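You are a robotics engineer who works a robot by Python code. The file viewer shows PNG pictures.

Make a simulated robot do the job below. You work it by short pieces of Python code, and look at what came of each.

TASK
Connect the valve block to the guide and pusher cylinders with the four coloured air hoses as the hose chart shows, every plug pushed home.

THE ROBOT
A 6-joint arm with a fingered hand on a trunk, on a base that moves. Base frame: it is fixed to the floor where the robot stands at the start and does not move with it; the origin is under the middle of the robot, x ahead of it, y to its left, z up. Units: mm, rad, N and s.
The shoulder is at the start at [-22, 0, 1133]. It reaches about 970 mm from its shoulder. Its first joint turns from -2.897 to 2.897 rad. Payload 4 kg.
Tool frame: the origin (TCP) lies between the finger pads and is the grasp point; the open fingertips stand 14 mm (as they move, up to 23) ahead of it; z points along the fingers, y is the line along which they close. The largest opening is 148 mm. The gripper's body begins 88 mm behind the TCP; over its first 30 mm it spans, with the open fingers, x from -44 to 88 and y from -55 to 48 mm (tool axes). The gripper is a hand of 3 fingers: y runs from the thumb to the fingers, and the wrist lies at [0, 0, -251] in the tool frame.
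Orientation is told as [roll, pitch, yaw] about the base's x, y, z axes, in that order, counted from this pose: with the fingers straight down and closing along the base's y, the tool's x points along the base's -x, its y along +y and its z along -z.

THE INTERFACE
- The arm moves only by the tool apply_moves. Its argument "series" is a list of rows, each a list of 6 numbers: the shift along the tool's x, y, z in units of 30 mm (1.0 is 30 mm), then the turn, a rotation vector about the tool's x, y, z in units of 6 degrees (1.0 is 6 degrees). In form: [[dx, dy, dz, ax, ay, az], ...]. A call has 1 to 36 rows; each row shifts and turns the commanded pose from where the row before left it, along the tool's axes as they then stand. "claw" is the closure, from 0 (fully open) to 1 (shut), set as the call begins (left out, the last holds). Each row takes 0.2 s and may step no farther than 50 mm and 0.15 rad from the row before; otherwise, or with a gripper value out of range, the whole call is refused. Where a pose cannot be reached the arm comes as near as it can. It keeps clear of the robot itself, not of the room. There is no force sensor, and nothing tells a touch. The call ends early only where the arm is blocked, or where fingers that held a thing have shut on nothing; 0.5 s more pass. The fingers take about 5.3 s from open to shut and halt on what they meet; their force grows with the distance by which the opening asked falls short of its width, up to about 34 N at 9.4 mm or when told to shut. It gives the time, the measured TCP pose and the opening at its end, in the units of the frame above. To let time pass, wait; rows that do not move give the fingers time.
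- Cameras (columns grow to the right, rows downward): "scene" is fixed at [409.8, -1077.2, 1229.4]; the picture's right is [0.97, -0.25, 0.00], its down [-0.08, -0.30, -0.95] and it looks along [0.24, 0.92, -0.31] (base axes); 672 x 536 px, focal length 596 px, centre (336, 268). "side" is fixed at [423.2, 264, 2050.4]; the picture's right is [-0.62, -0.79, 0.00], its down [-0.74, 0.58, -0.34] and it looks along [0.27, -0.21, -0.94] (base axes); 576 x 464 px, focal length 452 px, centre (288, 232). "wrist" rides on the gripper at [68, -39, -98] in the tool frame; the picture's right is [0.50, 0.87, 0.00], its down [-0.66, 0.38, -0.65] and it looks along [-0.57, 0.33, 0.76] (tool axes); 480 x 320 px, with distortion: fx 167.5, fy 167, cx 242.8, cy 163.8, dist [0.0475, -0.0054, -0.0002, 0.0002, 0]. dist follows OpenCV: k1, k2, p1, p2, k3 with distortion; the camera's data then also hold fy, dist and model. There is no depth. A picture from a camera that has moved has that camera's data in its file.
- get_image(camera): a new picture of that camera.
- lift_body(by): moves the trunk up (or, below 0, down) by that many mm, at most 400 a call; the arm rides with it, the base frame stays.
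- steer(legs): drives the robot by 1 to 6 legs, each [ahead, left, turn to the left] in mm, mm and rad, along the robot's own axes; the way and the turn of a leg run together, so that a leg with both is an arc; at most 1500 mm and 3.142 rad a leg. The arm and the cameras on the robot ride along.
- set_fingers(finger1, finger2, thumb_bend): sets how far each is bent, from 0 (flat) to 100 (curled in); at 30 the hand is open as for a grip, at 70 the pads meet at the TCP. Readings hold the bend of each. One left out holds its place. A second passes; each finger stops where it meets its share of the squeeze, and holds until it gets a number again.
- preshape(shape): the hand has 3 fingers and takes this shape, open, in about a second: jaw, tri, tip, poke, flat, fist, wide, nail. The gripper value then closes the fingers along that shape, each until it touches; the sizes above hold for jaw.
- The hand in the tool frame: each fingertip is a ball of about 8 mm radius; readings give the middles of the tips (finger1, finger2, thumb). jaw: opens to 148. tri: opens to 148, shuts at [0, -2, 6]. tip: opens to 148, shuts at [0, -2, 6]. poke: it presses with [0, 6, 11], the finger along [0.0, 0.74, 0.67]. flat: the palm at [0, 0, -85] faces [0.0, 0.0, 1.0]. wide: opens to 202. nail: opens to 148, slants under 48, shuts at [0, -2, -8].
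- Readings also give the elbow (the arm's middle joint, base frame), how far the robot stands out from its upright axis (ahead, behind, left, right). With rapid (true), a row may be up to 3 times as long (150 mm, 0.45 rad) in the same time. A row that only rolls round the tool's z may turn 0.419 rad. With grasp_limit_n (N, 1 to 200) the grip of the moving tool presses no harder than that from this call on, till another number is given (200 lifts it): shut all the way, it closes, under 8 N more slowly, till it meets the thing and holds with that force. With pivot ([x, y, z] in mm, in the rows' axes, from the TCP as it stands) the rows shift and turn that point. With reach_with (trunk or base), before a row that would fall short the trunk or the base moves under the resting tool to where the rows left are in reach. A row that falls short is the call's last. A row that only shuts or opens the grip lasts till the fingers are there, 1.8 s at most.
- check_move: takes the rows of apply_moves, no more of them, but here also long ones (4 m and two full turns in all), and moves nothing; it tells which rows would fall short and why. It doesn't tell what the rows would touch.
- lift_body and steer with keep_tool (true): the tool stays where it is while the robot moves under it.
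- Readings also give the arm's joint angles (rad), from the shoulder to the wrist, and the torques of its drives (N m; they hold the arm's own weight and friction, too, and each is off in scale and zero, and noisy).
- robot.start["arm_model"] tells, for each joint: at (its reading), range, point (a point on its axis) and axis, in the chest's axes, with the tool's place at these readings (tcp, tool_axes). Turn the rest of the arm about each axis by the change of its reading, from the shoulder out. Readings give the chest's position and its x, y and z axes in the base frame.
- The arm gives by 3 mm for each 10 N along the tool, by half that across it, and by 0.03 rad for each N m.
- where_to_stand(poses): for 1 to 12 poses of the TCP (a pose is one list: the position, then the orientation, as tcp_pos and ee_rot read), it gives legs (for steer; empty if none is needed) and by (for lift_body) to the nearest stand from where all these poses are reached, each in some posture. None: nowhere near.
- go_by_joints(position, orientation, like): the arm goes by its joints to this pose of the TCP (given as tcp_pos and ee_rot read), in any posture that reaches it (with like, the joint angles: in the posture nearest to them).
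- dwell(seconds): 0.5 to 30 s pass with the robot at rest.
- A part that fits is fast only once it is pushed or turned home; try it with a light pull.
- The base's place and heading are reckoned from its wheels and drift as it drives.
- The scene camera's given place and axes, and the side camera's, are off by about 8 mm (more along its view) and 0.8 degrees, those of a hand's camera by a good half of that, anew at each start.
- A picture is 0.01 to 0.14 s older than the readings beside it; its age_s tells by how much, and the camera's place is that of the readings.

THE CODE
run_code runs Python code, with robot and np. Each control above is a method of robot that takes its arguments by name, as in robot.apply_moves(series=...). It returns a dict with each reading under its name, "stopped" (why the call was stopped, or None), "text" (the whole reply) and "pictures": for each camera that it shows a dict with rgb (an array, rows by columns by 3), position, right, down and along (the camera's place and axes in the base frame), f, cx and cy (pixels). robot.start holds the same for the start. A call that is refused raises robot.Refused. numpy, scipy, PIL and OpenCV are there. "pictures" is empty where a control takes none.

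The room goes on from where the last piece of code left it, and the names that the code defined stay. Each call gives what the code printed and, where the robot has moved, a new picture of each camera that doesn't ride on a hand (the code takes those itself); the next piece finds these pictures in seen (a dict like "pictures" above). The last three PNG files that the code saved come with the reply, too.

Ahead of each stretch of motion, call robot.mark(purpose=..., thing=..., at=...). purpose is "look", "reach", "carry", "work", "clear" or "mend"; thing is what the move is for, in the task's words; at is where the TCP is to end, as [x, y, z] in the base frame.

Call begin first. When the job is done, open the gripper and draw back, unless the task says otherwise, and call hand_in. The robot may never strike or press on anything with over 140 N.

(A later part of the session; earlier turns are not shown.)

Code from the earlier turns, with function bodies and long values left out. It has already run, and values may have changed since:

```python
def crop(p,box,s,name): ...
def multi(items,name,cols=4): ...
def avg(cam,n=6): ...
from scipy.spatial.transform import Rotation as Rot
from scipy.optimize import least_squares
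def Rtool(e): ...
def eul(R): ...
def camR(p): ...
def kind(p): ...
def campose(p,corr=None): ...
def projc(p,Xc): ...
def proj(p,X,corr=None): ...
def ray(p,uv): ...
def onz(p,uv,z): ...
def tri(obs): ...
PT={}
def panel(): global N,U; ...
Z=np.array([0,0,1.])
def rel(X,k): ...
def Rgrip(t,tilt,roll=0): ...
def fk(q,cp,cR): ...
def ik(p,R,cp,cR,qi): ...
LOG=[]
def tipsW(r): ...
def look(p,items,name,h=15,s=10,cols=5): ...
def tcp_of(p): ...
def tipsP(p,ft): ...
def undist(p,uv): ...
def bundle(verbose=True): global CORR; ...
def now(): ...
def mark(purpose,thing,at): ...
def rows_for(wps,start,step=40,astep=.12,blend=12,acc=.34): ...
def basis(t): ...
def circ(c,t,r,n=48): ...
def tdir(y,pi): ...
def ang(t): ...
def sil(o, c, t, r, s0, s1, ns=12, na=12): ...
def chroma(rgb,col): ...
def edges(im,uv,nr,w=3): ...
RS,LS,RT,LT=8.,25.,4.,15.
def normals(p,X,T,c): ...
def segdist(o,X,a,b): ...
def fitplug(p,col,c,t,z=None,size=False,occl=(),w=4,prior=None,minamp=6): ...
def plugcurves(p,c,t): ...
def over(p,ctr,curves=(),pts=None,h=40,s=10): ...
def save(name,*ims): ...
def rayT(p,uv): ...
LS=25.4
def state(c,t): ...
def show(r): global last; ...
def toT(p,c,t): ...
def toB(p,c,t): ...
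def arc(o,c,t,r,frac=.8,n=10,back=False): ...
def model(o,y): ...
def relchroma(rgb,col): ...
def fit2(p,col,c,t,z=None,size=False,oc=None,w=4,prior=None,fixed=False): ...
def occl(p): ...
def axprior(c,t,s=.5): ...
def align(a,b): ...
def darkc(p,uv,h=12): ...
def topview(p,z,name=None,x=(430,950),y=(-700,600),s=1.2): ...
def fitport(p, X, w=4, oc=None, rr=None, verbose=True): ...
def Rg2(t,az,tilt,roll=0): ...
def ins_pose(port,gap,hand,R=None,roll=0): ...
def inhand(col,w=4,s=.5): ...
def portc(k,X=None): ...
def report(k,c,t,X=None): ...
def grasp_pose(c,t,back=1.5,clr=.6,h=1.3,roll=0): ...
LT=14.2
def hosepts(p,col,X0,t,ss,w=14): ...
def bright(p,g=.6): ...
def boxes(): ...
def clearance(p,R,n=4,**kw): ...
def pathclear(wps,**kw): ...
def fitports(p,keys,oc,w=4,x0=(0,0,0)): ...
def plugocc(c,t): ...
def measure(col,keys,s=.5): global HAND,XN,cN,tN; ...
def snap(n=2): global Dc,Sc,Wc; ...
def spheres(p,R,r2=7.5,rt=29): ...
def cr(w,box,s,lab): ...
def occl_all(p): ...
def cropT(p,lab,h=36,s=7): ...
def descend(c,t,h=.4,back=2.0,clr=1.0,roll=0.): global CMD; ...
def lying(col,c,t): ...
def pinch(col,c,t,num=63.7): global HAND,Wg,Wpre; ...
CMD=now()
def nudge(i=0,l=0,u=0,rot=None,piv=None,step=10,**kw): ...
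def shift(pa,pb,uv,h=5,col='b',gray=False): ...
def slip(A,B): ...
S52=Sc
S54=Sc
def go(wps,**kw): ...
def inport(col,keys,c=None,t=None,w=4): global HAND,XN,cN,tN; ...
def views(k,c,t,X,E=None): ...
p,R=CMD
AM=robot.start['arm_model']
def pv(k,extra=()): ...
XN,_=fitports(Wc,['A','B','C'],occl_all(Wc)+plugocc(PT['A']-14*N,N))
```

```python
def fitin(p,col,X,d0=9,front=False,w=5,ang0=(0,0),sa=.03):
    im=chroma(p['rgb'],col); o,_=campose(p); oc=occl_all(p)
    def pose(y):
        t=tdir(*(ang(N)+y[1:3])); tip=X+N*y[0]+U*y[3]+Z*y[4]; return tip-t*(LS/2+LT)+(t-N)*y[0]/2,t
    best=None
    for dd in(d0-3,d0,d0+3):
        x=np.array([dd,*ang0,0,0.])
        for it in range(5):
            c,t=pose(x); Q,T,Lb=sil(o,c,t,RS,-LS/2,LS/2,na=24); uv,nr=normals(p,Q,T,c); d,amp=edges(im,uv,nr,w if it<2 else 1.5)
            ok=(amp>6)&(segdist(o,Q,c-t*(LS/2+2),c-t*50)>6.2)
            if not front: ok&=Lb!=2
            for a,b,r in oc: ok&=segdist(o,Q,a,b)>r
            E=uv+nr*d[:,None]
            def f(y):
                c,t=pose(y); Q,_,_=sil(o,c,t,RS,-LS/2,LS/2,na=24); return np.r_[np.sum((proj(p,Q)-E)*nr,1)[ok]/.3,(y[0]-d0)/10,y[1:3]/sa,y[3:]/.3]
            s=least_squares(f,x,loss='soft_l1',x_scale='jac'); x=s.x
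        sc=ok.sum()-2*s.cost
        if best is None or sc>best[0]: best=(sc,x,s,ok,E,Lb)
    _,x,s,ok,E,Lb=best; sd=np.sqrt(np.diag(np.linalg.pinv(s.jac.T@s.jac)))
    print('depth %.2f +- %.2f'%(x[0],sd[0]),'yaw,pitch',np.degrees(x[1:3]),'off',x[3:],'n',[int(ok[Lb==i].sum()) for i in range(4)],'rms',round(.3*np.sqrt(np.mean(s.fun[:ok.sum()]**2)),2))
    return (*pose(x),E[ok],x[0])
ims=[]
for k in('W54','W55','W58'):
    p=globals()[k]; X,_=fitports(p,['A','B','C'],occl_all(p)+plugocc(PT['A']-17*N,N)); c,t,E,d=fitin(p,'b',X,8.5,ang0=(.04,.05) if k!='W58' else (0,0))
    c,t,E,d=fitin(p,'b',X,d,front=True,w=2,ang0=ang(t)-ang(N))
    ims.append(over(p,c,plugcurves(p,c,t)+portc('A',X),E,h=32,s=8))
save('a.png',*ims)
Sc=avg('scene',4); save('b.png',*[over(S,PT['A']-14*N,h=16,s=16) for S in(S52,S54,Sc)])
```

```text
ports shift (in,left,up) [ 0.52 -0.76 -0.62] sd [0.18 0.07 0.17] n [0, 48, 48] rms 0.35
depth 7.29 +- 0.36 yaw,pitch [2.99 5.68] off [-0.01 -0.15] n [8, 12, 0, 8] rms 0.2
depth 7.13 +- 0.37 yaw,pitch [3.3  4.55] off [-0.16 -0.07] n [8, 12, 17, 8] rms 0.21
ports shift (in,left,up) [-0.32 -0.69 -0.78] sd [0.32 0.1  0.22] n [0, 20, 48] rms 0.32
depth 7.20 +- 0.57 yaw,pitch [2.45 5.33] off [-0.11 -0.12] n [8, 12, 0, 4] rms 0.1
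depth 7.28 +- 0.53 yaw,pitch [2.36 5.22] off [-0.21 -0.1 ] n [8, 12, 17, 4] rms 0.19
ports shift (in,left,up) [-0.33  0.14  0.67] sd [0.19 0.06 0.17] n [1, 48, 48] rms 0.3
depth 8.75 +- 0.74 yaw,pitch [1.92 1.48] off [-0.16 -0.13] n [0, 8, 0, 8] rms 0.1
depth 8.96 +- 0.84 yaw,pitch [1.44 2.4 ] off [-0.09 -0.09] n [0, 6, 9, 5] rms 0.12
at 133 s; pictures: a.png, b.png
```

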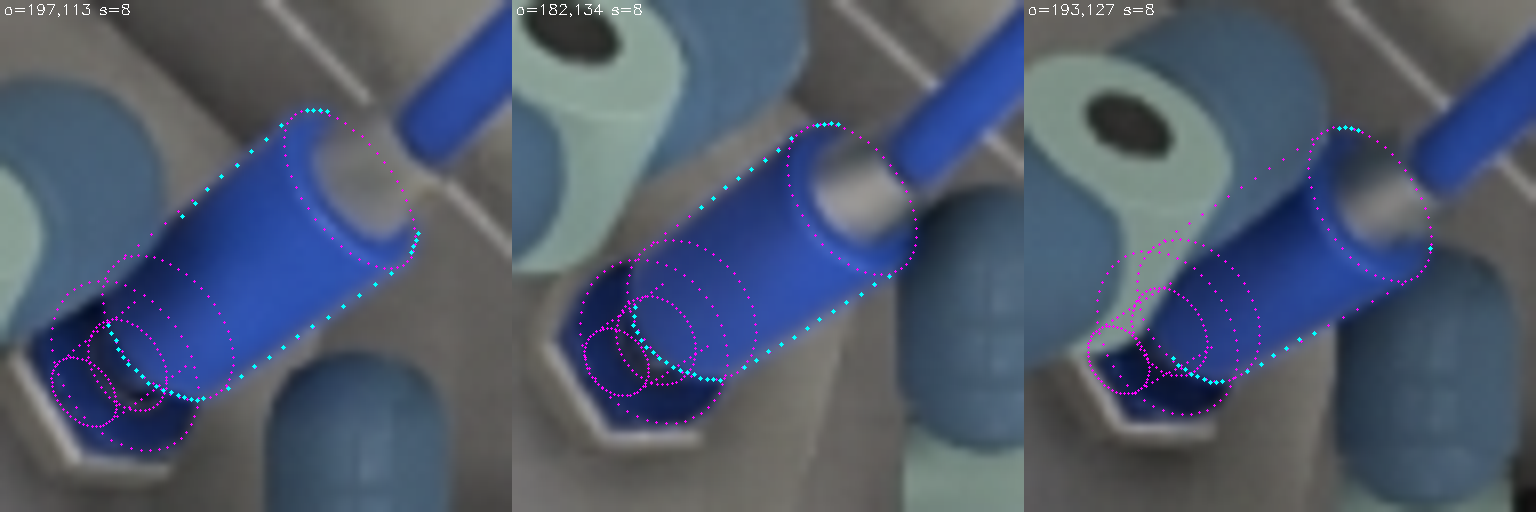

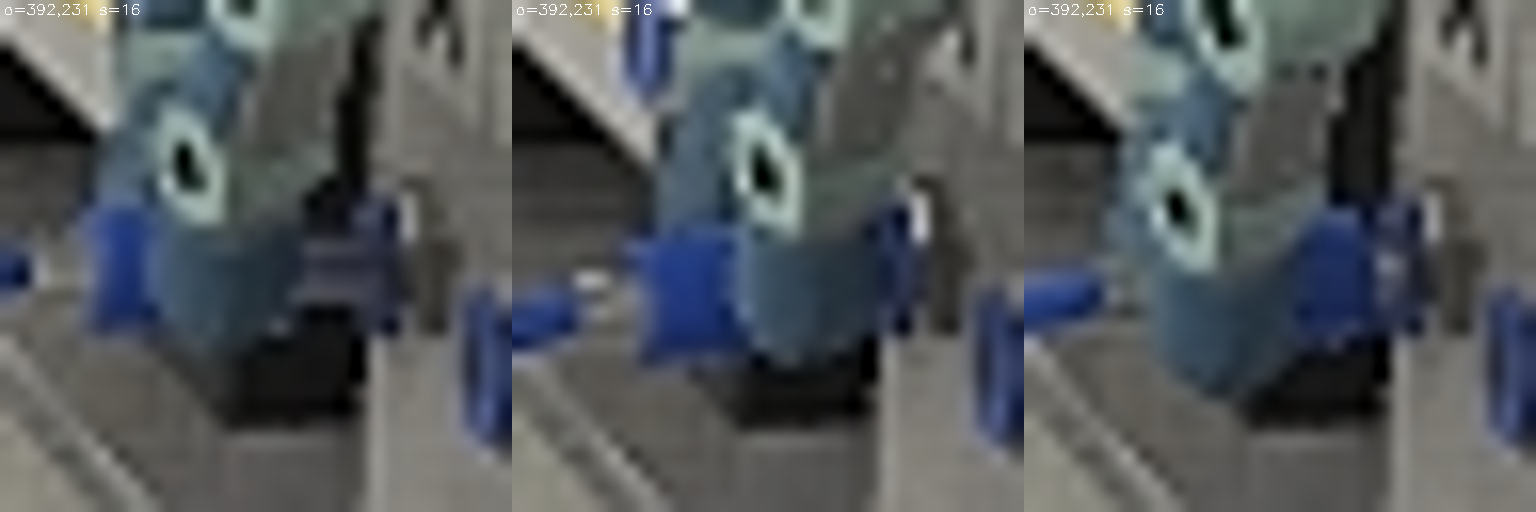

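```python
def jac(r):
    q=np.array(r['joint angles']); P_=np.array(AM['point'],float); A_=np.array(AM['axis'],float); tcp=np.array(AM['tcp'],float)
    for i in range(7):
        if not A_[i].any(): continue
        Q=Rot.from_rotvec(A_[i]/np.linalg.norm(A_[i])*(q[i]-AM['at'][i])).as_matrix()
        P_[i+1:]=(P_[i+1:]-P_[i])@Q.T+P_[i]; A_[i+1:]=A_[i+1:]@Q.T; tcp=Q@(tcp-P_[i])+P_[i]
    C=np.array(r['chest axes']).T
    return np.array([C@np.cross(A_[i],tcp-P_[i]) for i in range(7)])/1000
def force(r,r0):
    J=jac(r); d=np.array(r['joint torques'])-np.array(r0['joint torques'] if isinstance(r0,dict) else r0); w=1/np.array([.25,.35,1e3,.15,.05,.07,1e3])
    f=np.linalg.lstsq(J*w[:,None],d*w,rcond=None)[0]; return np.array([N,U,Z])@f
TAU0=np.array([-1.55,-23.6,-.2,-7.95,-.19,-.22,.02])
for l in LOG[-11:]: print(l['time_s'],force(l,TAU0))
nudge(0,1.3,.3,grasp_limit_n=200); print(force(last,TAU0))
show(robot.set_fingers(finger2=74,thumb_bend=69)); print(force(last,TAU0))
def depth(col,keys,d0=9,**kw):
    global XN,cN,tN,DEP
    snap(); XN,_=fitports(Wc,keys,occl_all(Wc)+plugocc(PT[keys[0]]-17*N,N)+EXTRA); cN,tN,E,DEP=fitin(Wc,col,XN,d0,**kw)
    print('tips rel port',[np.array([N,U,Z])@(x-XN) for x in tipsP(Wc,Wc['ft'])[1:]],'force',force(last,TAU0))
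    m=PT[keys[0]]-N*14
    save('a.png',over(Wc,m,plugcurves(Wc,cN,tN)+portc(keys[0],XN),E,h=32,s=8),over(Wc,m,h=32,s=8),over(Sc,m,h=16,s=16)); return Wc
EXTRA=[]
W59=depth('b',['A','B','C'])
```

```text
118.6 [ 0.38 -0.1  -0.92]
119.7 [-0.03  0.07 -0.15]
121.6 [ 0.25  0.03 -0.17]
122.2 [0.11 0.17 1.02]
126.7 [1.45 0.62 0.53]
127.5 [0.4  0.29 0.12]
128.6 [-0.32 -0.04  0.58]
129.6 [-0.34  0.15 -0.14]
130.8 [ 0.05 -0.15  0.07]
132.1 [6.88 0.87 1.3 ]
133.2 [ 2.79 -0.96 -0.37]
None 133.9 [822.2, -1.3, 918.3] [-0.067, -0.203, 0.244] 28.1 [63.0, 68.0, 60.0] [[24.9, 15.1, -7.7], [-8.6, 4.5, 8.7], [0.1, -18.7, 1.8]] q [-0.52, 0.656, 0.0, 0.777, -0.232, 1.339, -1.276] tau [1.95, -22.05, -0.29, -6.48, -1.29, 0.8, 0.04] [158.4, -292.9, 935.9]
1 rows; err [1.24 1.53 0.46] [ 0.06 -0.08  0.  ]
[-0.13 -5.95 -2.46]
None 134.9 [822.6, -8.0, 921.0] [-0.072, -0.204, 0.239] 23.4 [63.0, 67.0, 70.0] [[24.9, 15.1, -7.7], [-6.7, 13.8, 4.9], [-0.3, -9.0, 9.4]] q [-0.517, 0.651, 0.0, 0.778, -0.239, 1.342, -1.272] tau [-5.81, -18.52, -0.21, -5.2, 2.12, -0.83, -0.04] [157.4, -294.9, 935.3]
[-1.88  8.59 -7.63]
ports shift (in,left,up) [-0.1   0.72  0.75] sd [0.2  0.06 0.18] n [0, 48, 48] rms 0.27
depth 6.87 +- 0.63 yaw,pitch [0.63 1.43] off [-0.03 -0.08] n [0, 8, 0, 5] rms 0.17
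tips rel port [array([-30.48,  12.4 ,   5.91]), array([-28.3 , -11.26,   1.86])] force [-1.88  8.59 -7.63]
at 135 s; pictures: scene, side, a.png
```

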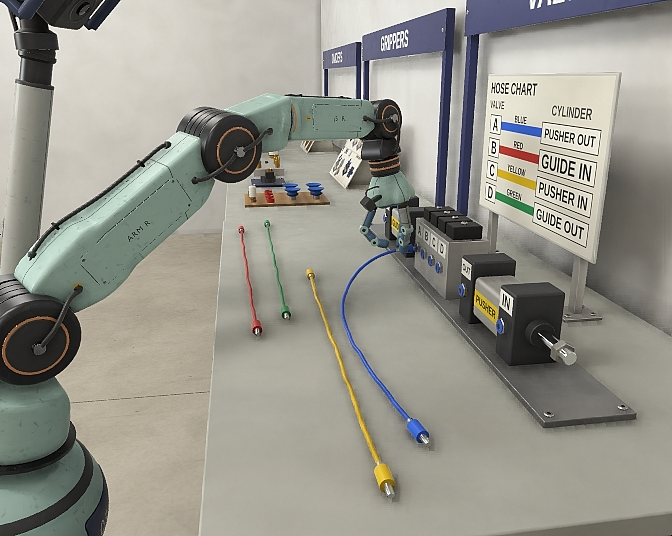

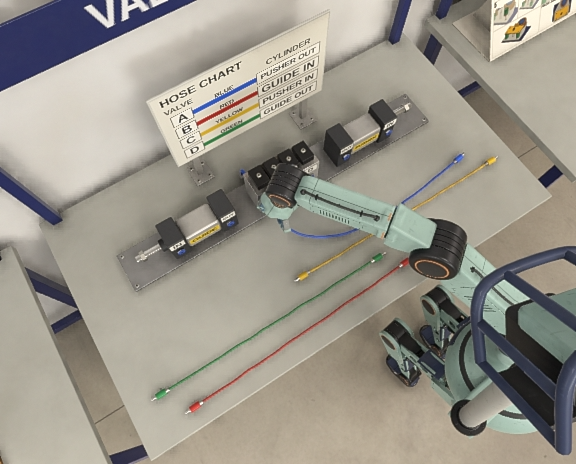

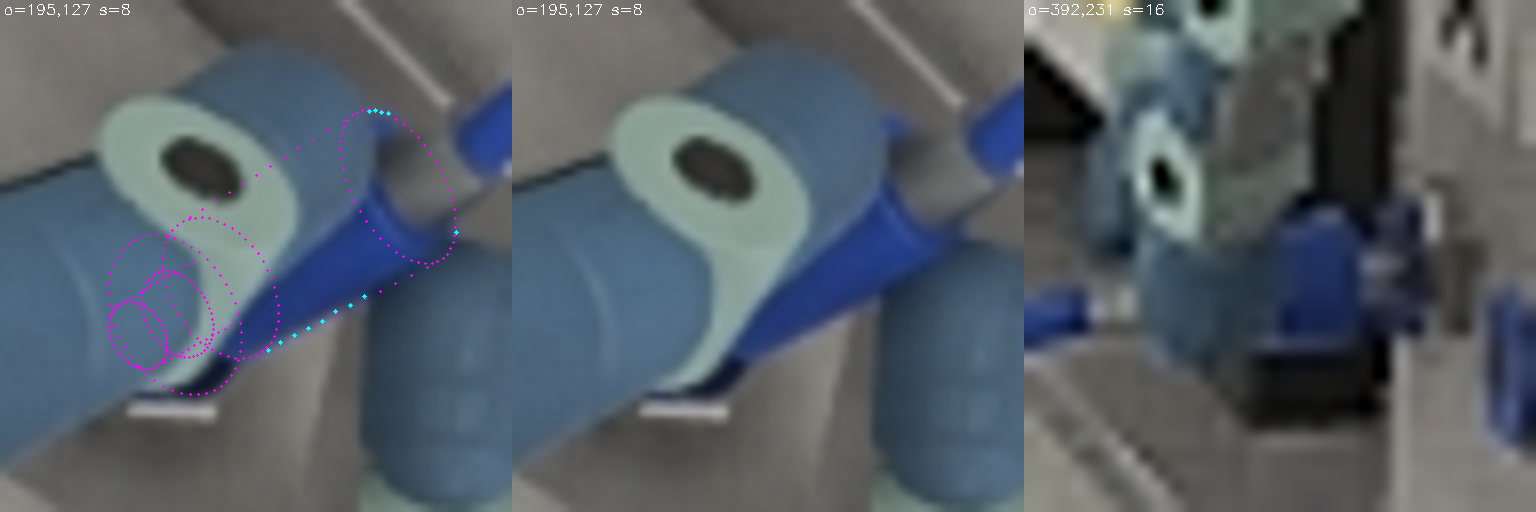

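```python
show(robot.set_fingers(finger2=66,thumb_bend=59))
W60=depth('b',['A','B','C'],d0=7,ang0=(.03,.05))
```

```text
None 136.2 [823.0, -2.8, 917.2] [-0.07, -0.199, 0.24] 37.0 [63.0, 66.0, 59.0] [[24.9, 15.1, -7.7], [-13.6, 8.7, 6.4], [-0.3, -28.9, 6.4]] q [-0.518, 0.654, 0.0, 0.78, -0.234, 1.339, -1.274] tau [-1.25, -23.9, -0.46, -7.9, -0.31, -0.19, 0.0] [156.5, -293.7, 935.6]
ports shift (in,left,up) [ 0.93 -0.5   0.03] sd [0.22 0.08 0.18] n [3, 26, 48] rms 0.34
depth 8.70 +- 0.46 yaw,pitch [0.49 4.59] off [-0.03 -0.23] n [12, 8, 0, 8] rms 0.13
tips rel port [array([-23.19,  13.64,   1.93]), array([-23.57, -26.24,   1.97])] force [ 0.12 -0.49  0.11]
at 136 s; pictures: scene, side, a.png
```

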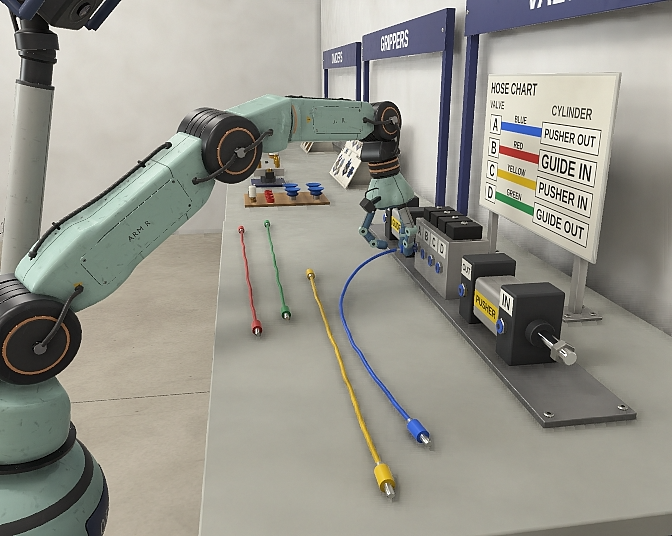

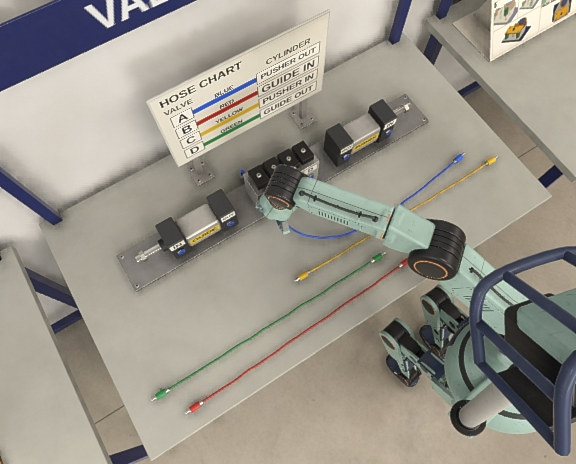

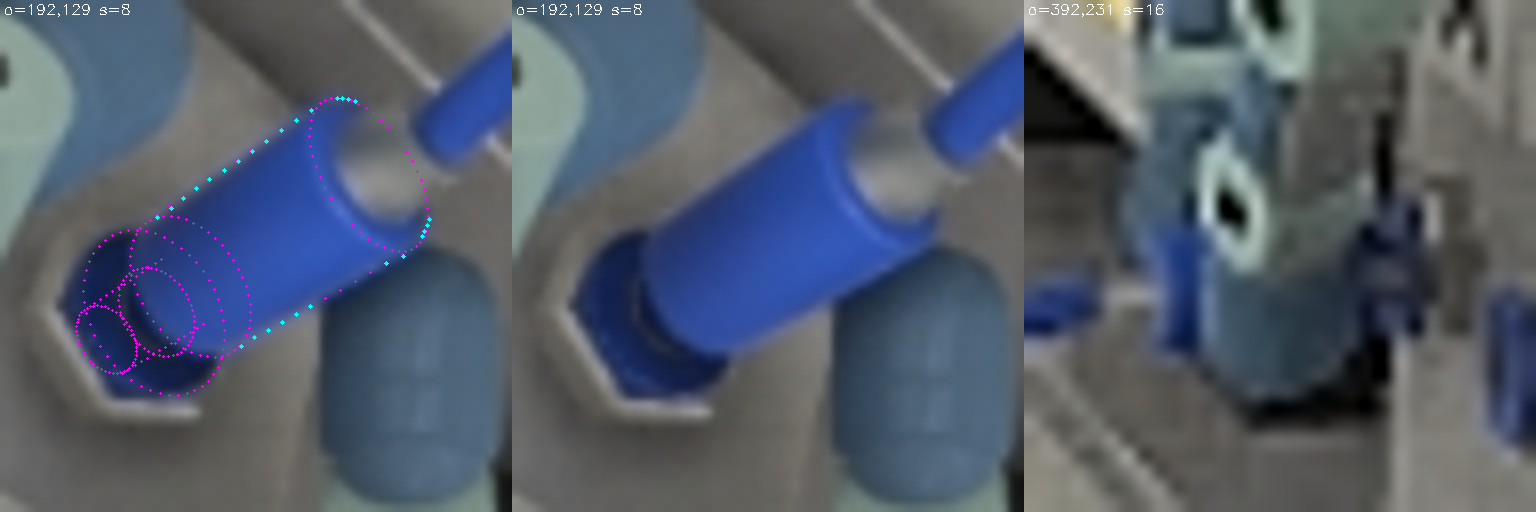

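```python
MID=np.array([-3.4,-7.3,6.])
p,R=tcp_of(Wc); tgt=XN-37.3*N-.3*U-.7*Z
d=tgt-(p+R@MID); print(d@N,d@U,d[2],last['robot x, y, heading'])
mark('mend','blue hose plug at valve port A',p+d)
pc,Rc=CMD
go([(pc+d*.3+(d@U)*U*.7,Rc),(pc+d,Rc)],step=14,blend=2,grasp_limit_n=15)
W61=depth('b',['A','B','C'],d0=8,ang0=(.02,.05)); p,R=tcp_of(Wc); print('mid',np.array([N,U,Z])@(p+R@MID-XN))
```

```text
-9.663323680523712 4.505834467491983 -2.1399389765302885 [215.6, -294.1, -0.002]
None 137.3 [814.1, 3.0, 913.5] [-0.07, -0.199, 0.24] 37.0 [63.0, 66.0, 59.0] [[24.9, 15.1, -7.7], [-12.1, 9.4, 5.8], [-0.3, -28.9, 6.4]] q [-0.534, 0.632, 0.0, 0.836, -0.243, 1.309, -1.25] tau [-2.0, -23.74, -0.08, -8.27, -0.09, -0.11, 0.02] [156.6, -293.7, 935.6]
3 rows; err [ 2.32  0.2  -1.43] [-0.11  0.05 -0.2 ]
ports shift (in,left,up) [0.36 0.41 0.56] sd [0.21 0.08 0.16] n [1, 30, 48] rms 0.32
depth 9.11 +- 0.51 yaw,pitch [0.08 5.55] off [-0.04 -0.16] n [8, 12, 0, 8] rms 0.19
tips rel port [array([-34.33,  18.72,  -1.11]), array([-32.96, -21.33,  -1.32])] force [-0.72  0.15  0.84]
mid [-37.03   0.1   -1.85]
at 137 s; pictures: scene, side, a.png
```

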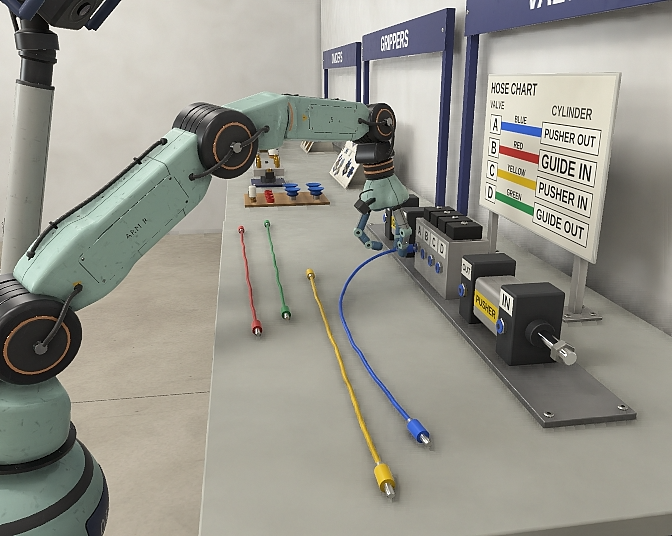

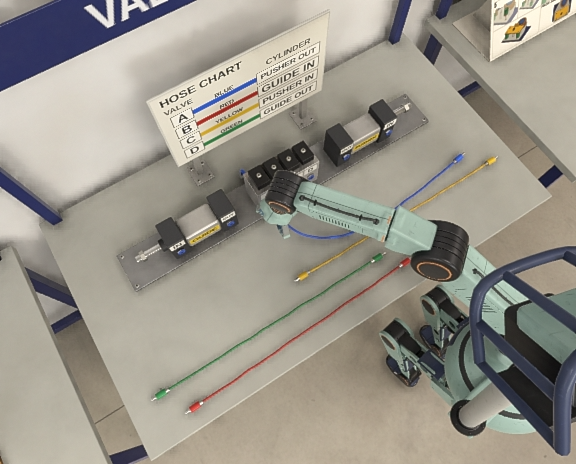

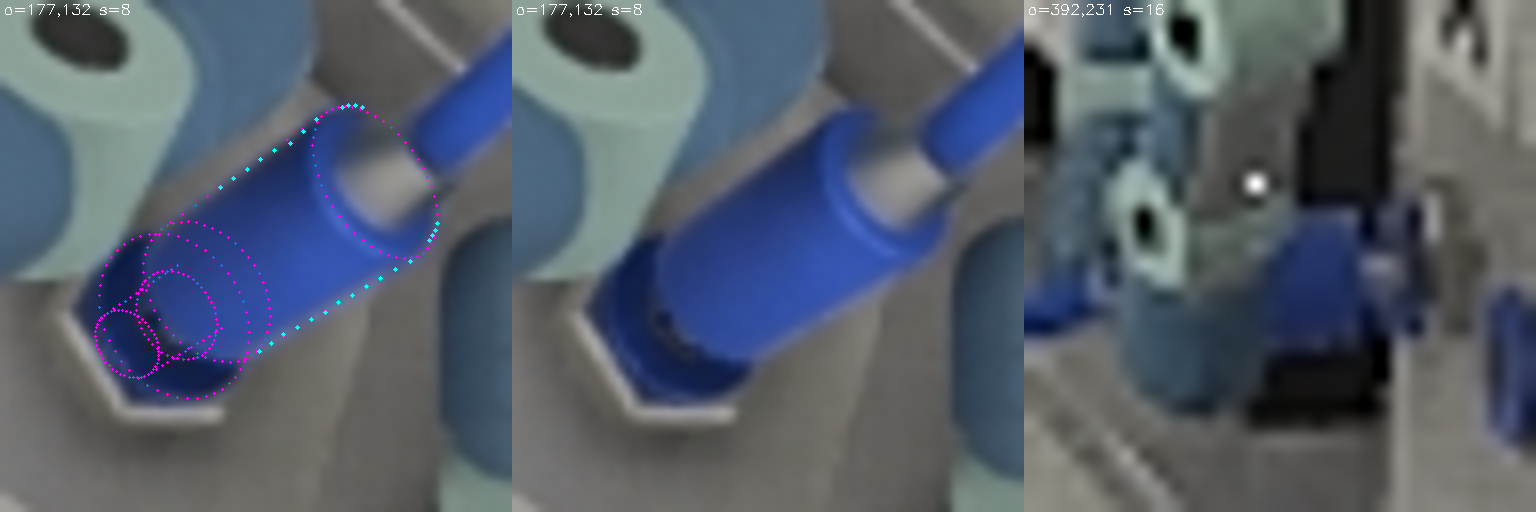

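```python
TAU0=np.array([-1.65,-23.6,-.2,-8.05,-.17,-.18,.02])
show(robot.set_fingers(finger2=72,thumb_bend=67)); print(force(last,TAU0))
show(robot.dwell(seconds=.5)); print(force(last,TAU0))
W62=depth('b',['A','B','C'],d0=8,ang0=(.0,.03))
```

```text
None 138.6 [814.8, 0.3, 914.9] [-0.07, -0.199, 0.238] 25.7 [63.0, 70.0, 67.0] [[24.9, 15.1, -7.7], [-6.1, 6.1, 5.4], [0.5, -14.1, 5.8]] q [-0.532, 0.63, 0.0, 0.836, -0.243, 1.311, -1.248] tau [-3.46, -23.06, -0.22, -8.19, 0.49, -0.53, -0.01] [156.6, -294.0, 935.6]
[-0.43  3.01 -0.31]
None 139.1 [813.6, 1.2, 914.2] [-0.07, -0.199, 0.238] 26.3 [63.0, 71.0, 66.0] [[24.9, 15.1, -7.7], [-5.5, 4.9, 3.9], [-0.3, -15.3, 6.0]] q [-0.534, 0.632, 0.0, 0.836, -0.243, 1.311, -1.248] tau [-2.91, -23.77, -0.34, -8.24, 0.3, -0.4, -0.04] [156.6, -293.9, 935.6]
[-0.54  2.01  0.32]
ports shift (in,left,up) [0.5  0.27 0.27] sd [0.19 0.06 0.15] n [1, 48, 48] rms 0.31
depth 8.74 +- 9.85 yaw,pitch [-0.66 -0.48] off [0.07 0.05] n [0, 12, 0, 0] rms 0.07
tips rel port [array([-39.48,  12.01,   0.03]), array([-37.47,  -8.79,  -1.63])] force [-0.54  2.01  0.32]
at 139 s; pictures: scene, side, a.png
```

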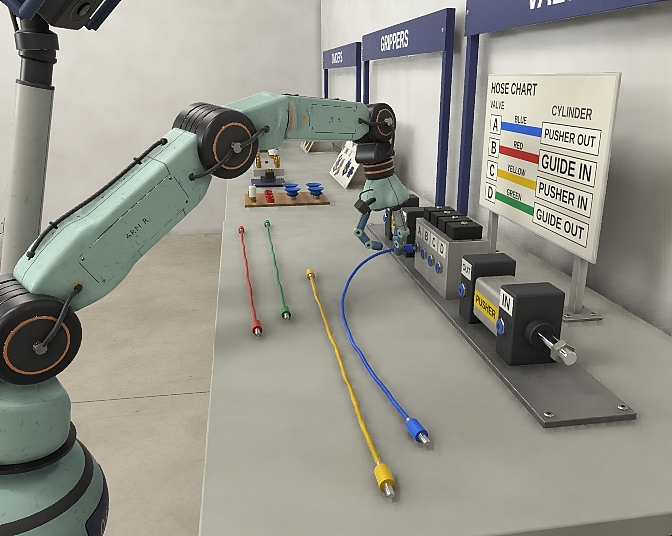

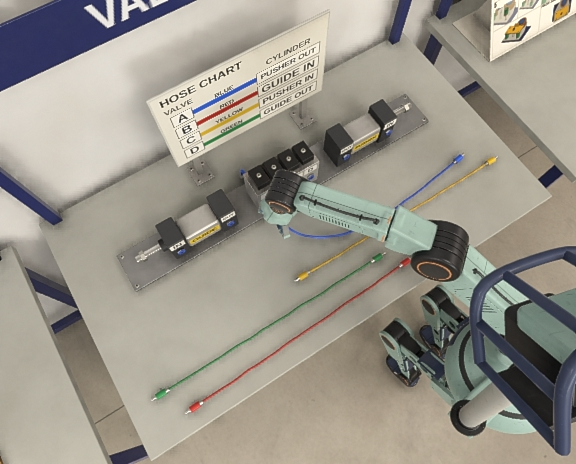

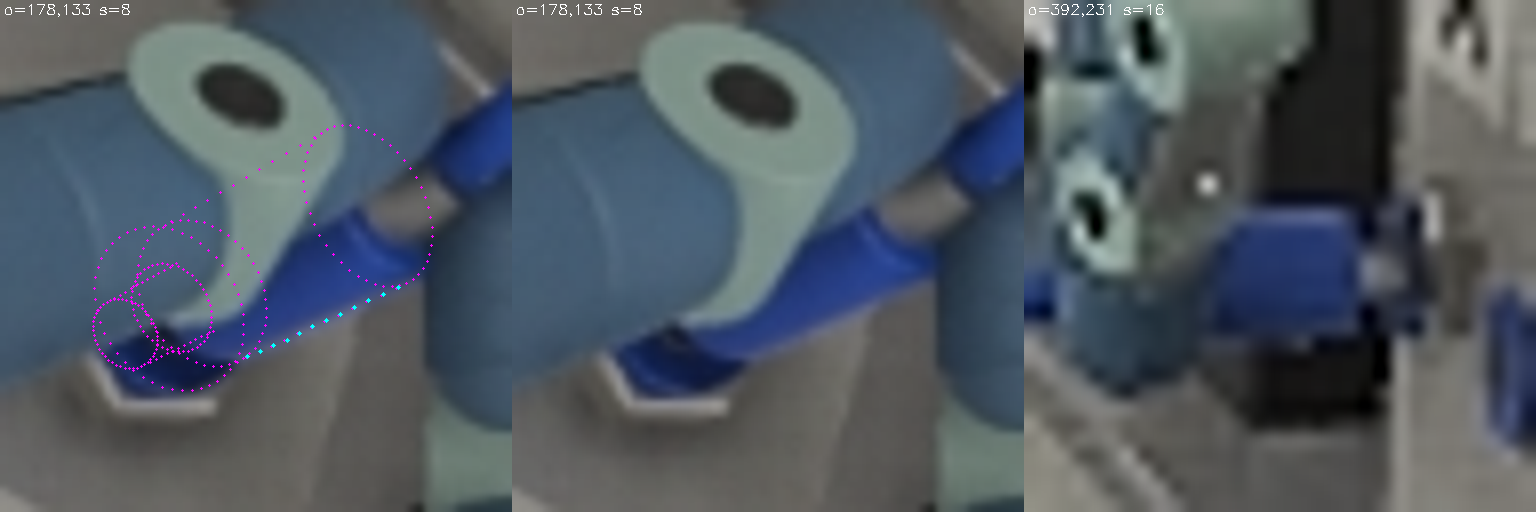

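```python
mark('work','blue hose plug into valve port A',now()[0]+N*7)
nudge(8,-3.8,.3,step=12)
W63=depth('b',['A','B','C'],d0=10,ang0=(.0,.02))
```

```text
None 140.1 [817.7, -2.9, 913.9] [-0.068, -0.192, 0.238] 25.3 [63.0, 71.0, 66.0] [[24.9, 15.1, -7.7], [-3.6, 5.9, 5.0], [0.3, -13.9, 4.5]] q [-0.522, 0.648, 0.0, 0.806, -0.234, 1.328, -1.262] tau [-0.29, -24.45, -0.16, -11.3, -1.4, -2.61, -0.12] [156.0, -293.0, 935.4]
3 rows; err [-1.65  0.76 -1.71] [-0.05  0.37 -0.33]
ports shift (in,left,up) [ 0.45  0.49 -0.25] sd [0.2  0.06 0.16] n [1, 48, 48] rms 0.29
depth 10.03 +- 10.00 yaw,pitch [-0.04 -0.03] off [0.03 0.02] n [0, 11, 0, 0] rms 0.06
tips rel port [array([-37.35,   8.95,  -0.93]), array([-34.82, -11.05,   0.16])] force [10.58  2.13  1.68]
at 140 s; pictures: scene, side, a.png
```

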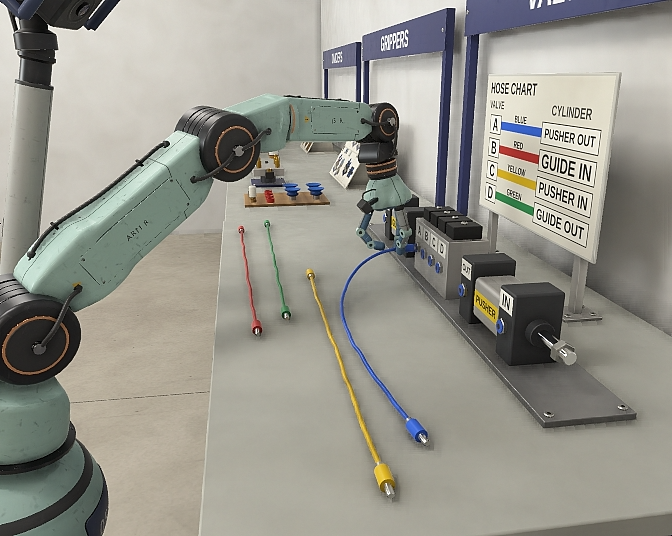

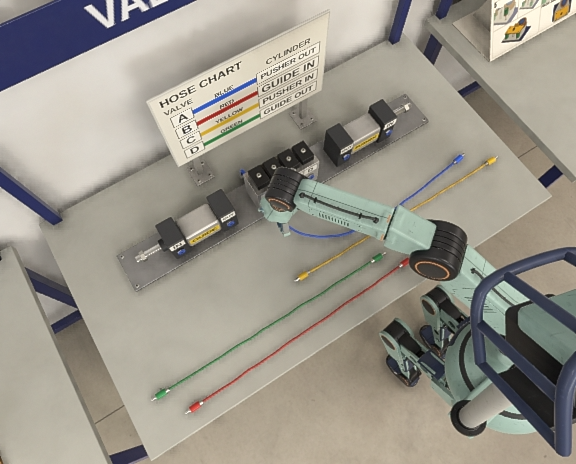

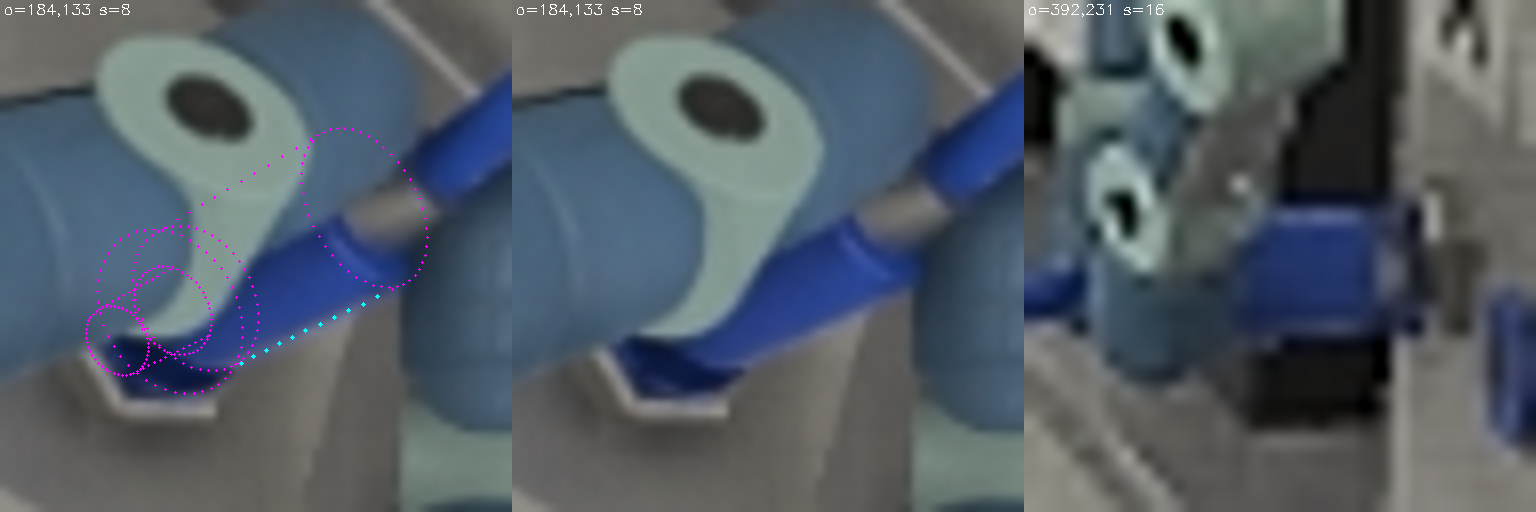

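```python
nudge(7,-1.5,0,step=12)
W64=depth('b',['A','B','C'],d0=12,ang0=(.0,.0)); S64=Sc
```

```text
None 141.0 [823.2, -3.1, 915.3] [-0.068, -0.192, 0.238] 24.8 [63.0, 71.0, 66.0] [[24.9, 15.1, -7.7], [-3.8, 7.2, 5.0], [-0.4, -12.8, 3.7]] q [-0.517, 0.668, 0.0, 0.763, -0.23, 1.349, -1.274] tau [1.98, -25.08, -0.25, -12.36, -1.84, -3.48, -0.2] [155.6, -293.0, 935.4]
2 rows; err [-3.7   2.39 -0.54] [-0.04  0.48 -0.37]
ports shift (in,left,up) [0.46 1.11 0.45] sd [0.16 0.05 0.14] n [2, 48, 48] rms 0.31
depth 11.85 +- 9.88 yaw,pitch [0.65 0.46] off [0.02 0.01] n [0, 10, 0, 0] rms 0.13
tips rel port [array([-32.78,   9.56,  -0.52]), array([-29.9 , -10.46,   1.46])] force [14.7   2.24  2.14]
at 141 s; pictures: scene, side, a.png
```

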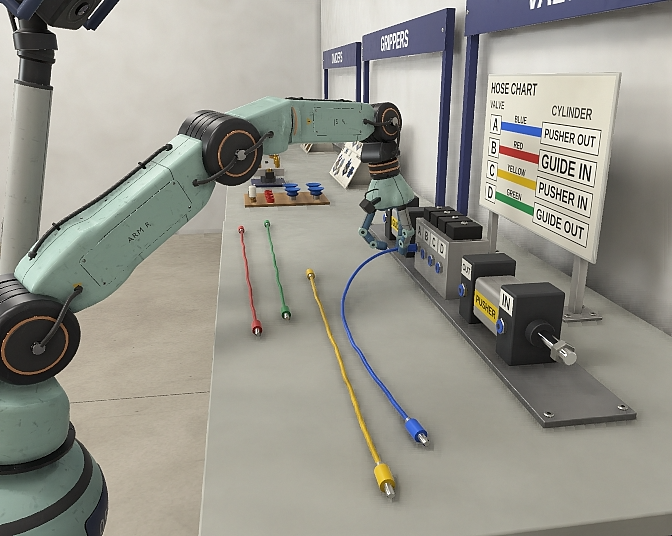

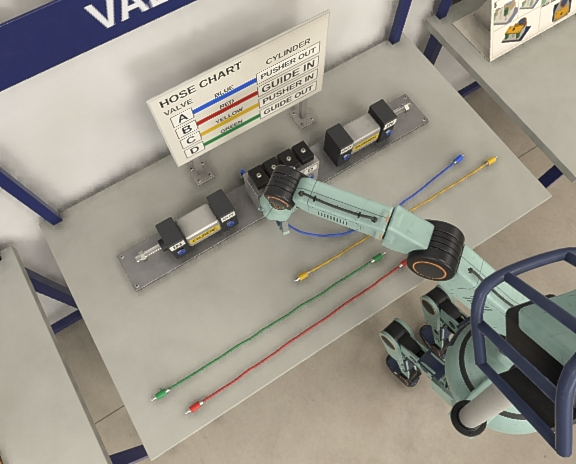

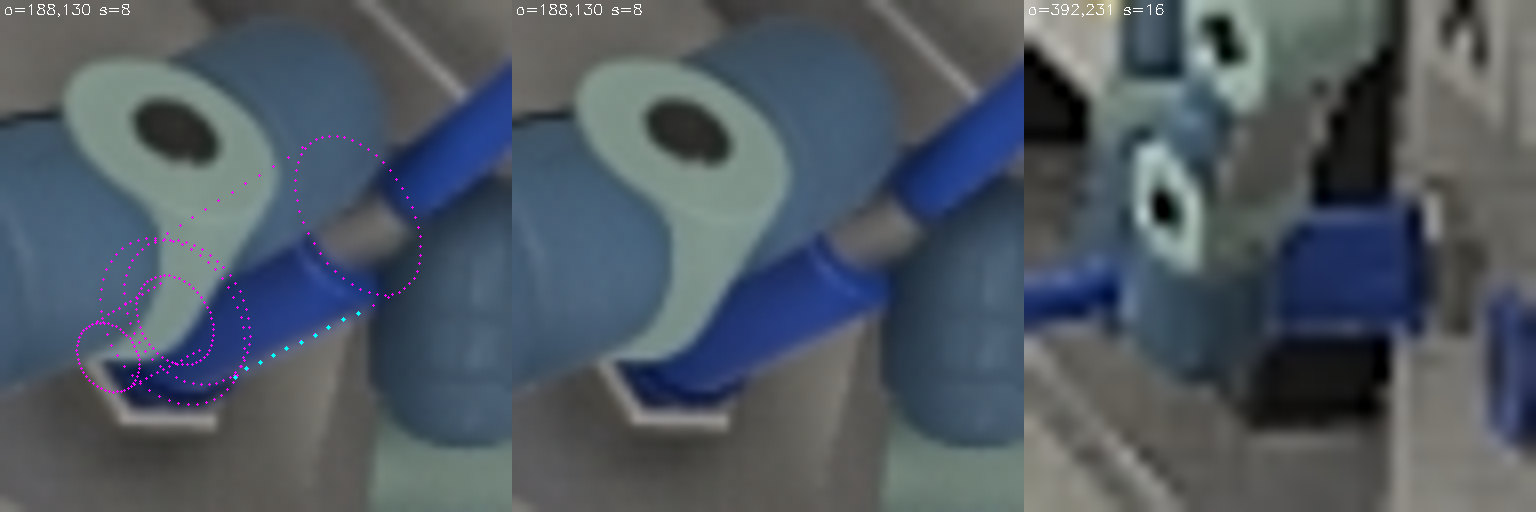

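```python
nudge(3,-1.5,-.3,step=12)
W65=depth('b',['A','B','C'],d0=14.2,ang0=(.0,.0)); S65=Sc
```

```text
None 141.7 [823.3, -4.1, 915.4] [-0.066, -0.19, 0.238] 23.3 [63.0, 71.0, 67.0] [[24.9, 15.1, -7.7], [-4.1, 7.3, 5.5], [-0.3, -11.8, 5.1]] q [-0.513, 0.674, 0.0, 0.75, -0.227, 1.356, -1.278] tau [3.75, -25.71, -0.18, -13.71, -2.87, -4.65, -0.22] [155.5, -294.7, 935.1]
1 rows; err [-6.1   2.51 -0.64] [-0.1   0.59 -0.5 ]
ports shift (in,left,up) [0.13 0.74 0.27] sd [0.19 0.06 0.17] n [1, 48, 48] rms 0.32
depth 13.68 +- 9.91 yaw,pitch [0.54 0.4 ] off [0.06 0.05] n [0, 9, 0, 0] rms 0.11
tips rel port [array([-31.5 ,   8.49,  -1.2 ]), array([-29.13, -10.82,  -0.22])] force [20.8   1.67  2.72]
at 142 s; pictures: scene, side, a.png
```

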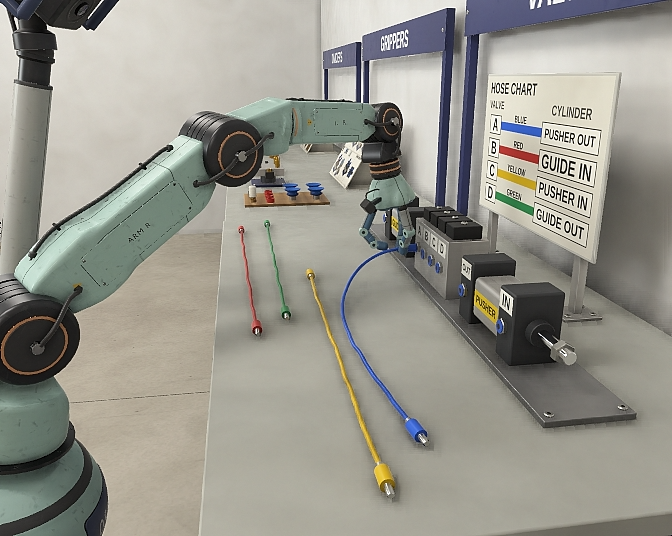

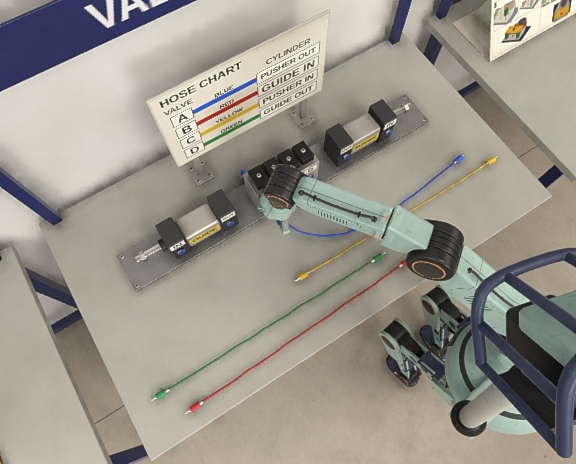

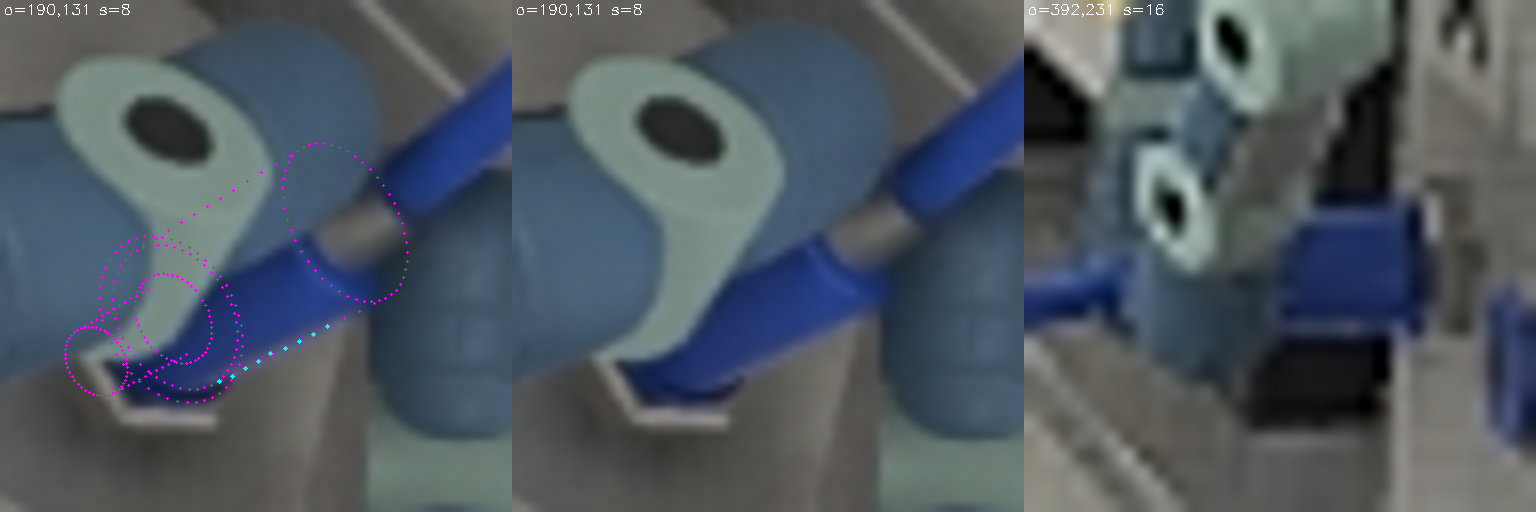

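```python
mark('work','light pull on the blue plug in port A',now()[0]-N*4)
nudge(-12.5,2.5,0,step=14)
W66=depth('b',['A','B','C'],d0=14.2,ang0=(.0,.0)); S66=Sc
```

```text
None 142.8 [819.7, -2.9, 914.1] [-0.07, -0.203, 0.241] 25.2 [63.0, 70.0, 66.0] [[24.9, 15.1, -7.7], [-6.4, 6.3, 5.1], [-0.5, -12.4, 6.2]] q [-0.524, 0.639, 0.0, 0.819, -0.239, 1.316, -1.264] tau [-1.95, -22.59, -0.2, -7.13, 0.23, 0.4, -0.01] [157.4, -294.3, 935.3]
3 rows; err [ 2.43  0.61 -0.88] [-0.06 -0.11 -0.25]
ports shift (in,left,up) [0.07 0.59 0.52] sd [0.17 0.06 0.14] n [1, 48, 48] rms 0.3
depth 13.09 +- 9.69 yaw,pitch [0.98 0.67] off [0.07 0.05] n [0, 10, 0, 0] rms 0.09
tips rel port [array([-32.89,   9.89,  -0.71]), array([-32.19,  -9.71,  -1.65])] force [-2.51 -0.18 -1.16]
at 143 s; pictures: scene, side, a.png
```

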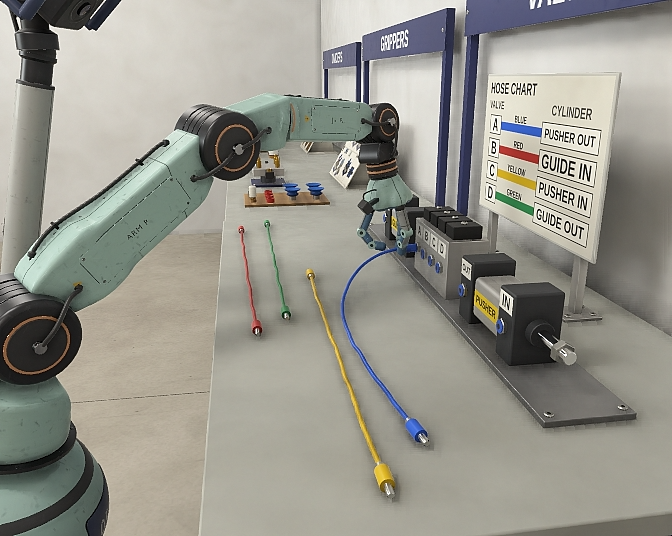

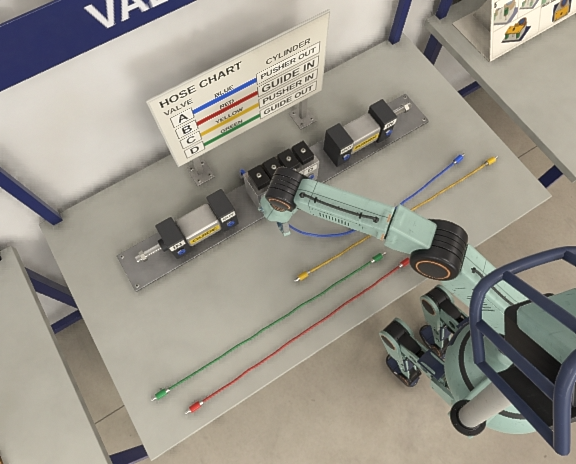

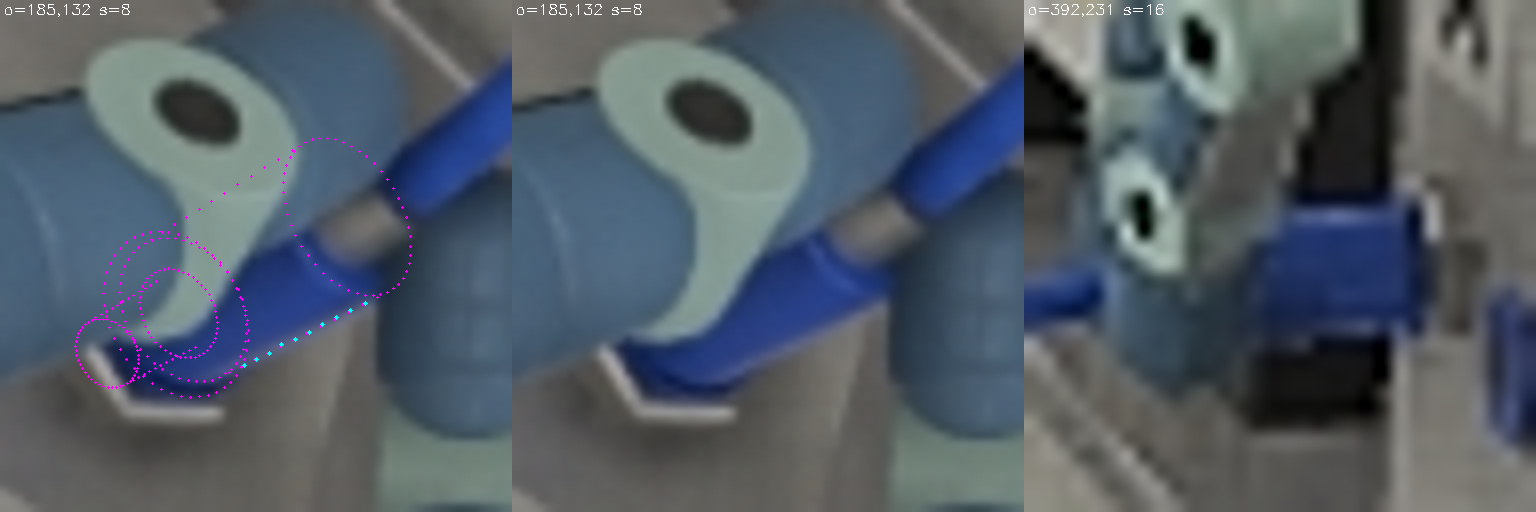

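```python
mark('clear','blue hose plug in port A',now()[0])
show(robot.set_fingers(finger2=67.5,thumb_bend=57))
W67=depth('b',['A','B','C'],d0=14.2,ang0=(.0,.0)); S67=Sc
print({k:np.round(v,1) for k,v in PT.items()})
c,t,E=fitplug(Wc,'y',np.r_[PT['yL'][:2],856.5],U,z=856.5,occl=occl_all(Wc),w=4)
save('b.png',over(Wc,c,plugcurves(Wc,c,t),E,h=40,s=8),over(Sc,c,plugcurves(Sc,c,t),h=20,s=16))
```

```text
None 144.1 [819.2, -2.9, 914.4] [-0.071, -0.199, 0.241] 40.4 [63.0, 66.0, 57.0] [[24.9, 15.1, -7.7], [-11.8, 7.7, 5.7], [-0.5, -33.4, 6.1]] q [-0.522, 0.639, 0.0, 0.82, -0.237, 1.314, -1.262] tau [-1.48, -23.32, -0.26, -7.93, -0.19, -0.2, 0.01] [157.1, -294.4, 935.3]
ports shift (in,left,up) [-0.3   0.71 -0.39] sd [0.32 0.11 0.24] n [0, 11, 48] rms 0.32
depth 14.04 +- 0.54 yaw,pitch [0.98 1.9 ] off [0.26 0.09] n [12, 12, 0, 4] rms 0.24
tips rel port [array([-29.54,  12.74,  -0.76]), array([-26.84, -29.8 ,  -0.49])] force [ 0.22 -0.04 -0.43]
{'A': array([857.6,  -8.1, 910.8]), 'B': array([853.3, -54. , 910.8]), 'C': array([848.9, -99.9, 910.9]), 'D': array([ 844.5, -145.8,  910.9]), 'GI': array([883.4, 261. , 910.9]), 'GO': array([869. , 112.9, 910.7]), 'PI': array([ 818.6, -415.6,  910.8]), 'PO': array([ 832.8, -266.1,  910.8]), 'bL': array([728.5,  79.1, 857.3]), 'bR': array([ 653.5, -580.3,  857.4]), 'cB': array([899.3, -58.1, 993.8]), 'cC': array([ 894.8, -104. ,  994. ]), 'cD': array([ 890.6, -149.7,  993.3]), 'gL': array([626.1, 504.2, 857.3]), 'gR': array([ 562.4, -154.7,  857.4]), 'rL': array([549.8, 453.7, 857.3]), 'rR': array([ 505.7, -207.6,  857.4]), 'sBR': array([ 902.7, -571. ,  861.6]), 'sFL': array([897.8, 407.3, 861.6]), 'sFR': array([ 807.2, -561.8,  861.6]), 'yL': array([647.3,  39.2, 857.3]), 'yR': array([ 581. , -621.5,  857.4]), 'vBR': array([ 851.6, -174.8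,  860. ])}
plug y [647.31  39.16 856.5 ] [84.53  0.  ] [ 8.  25.4] n 0 rms px nan sd [10.   10.    0.02] [17.19  0.06]
at 144 s; pictures: scene, side, a.png, b.png
```

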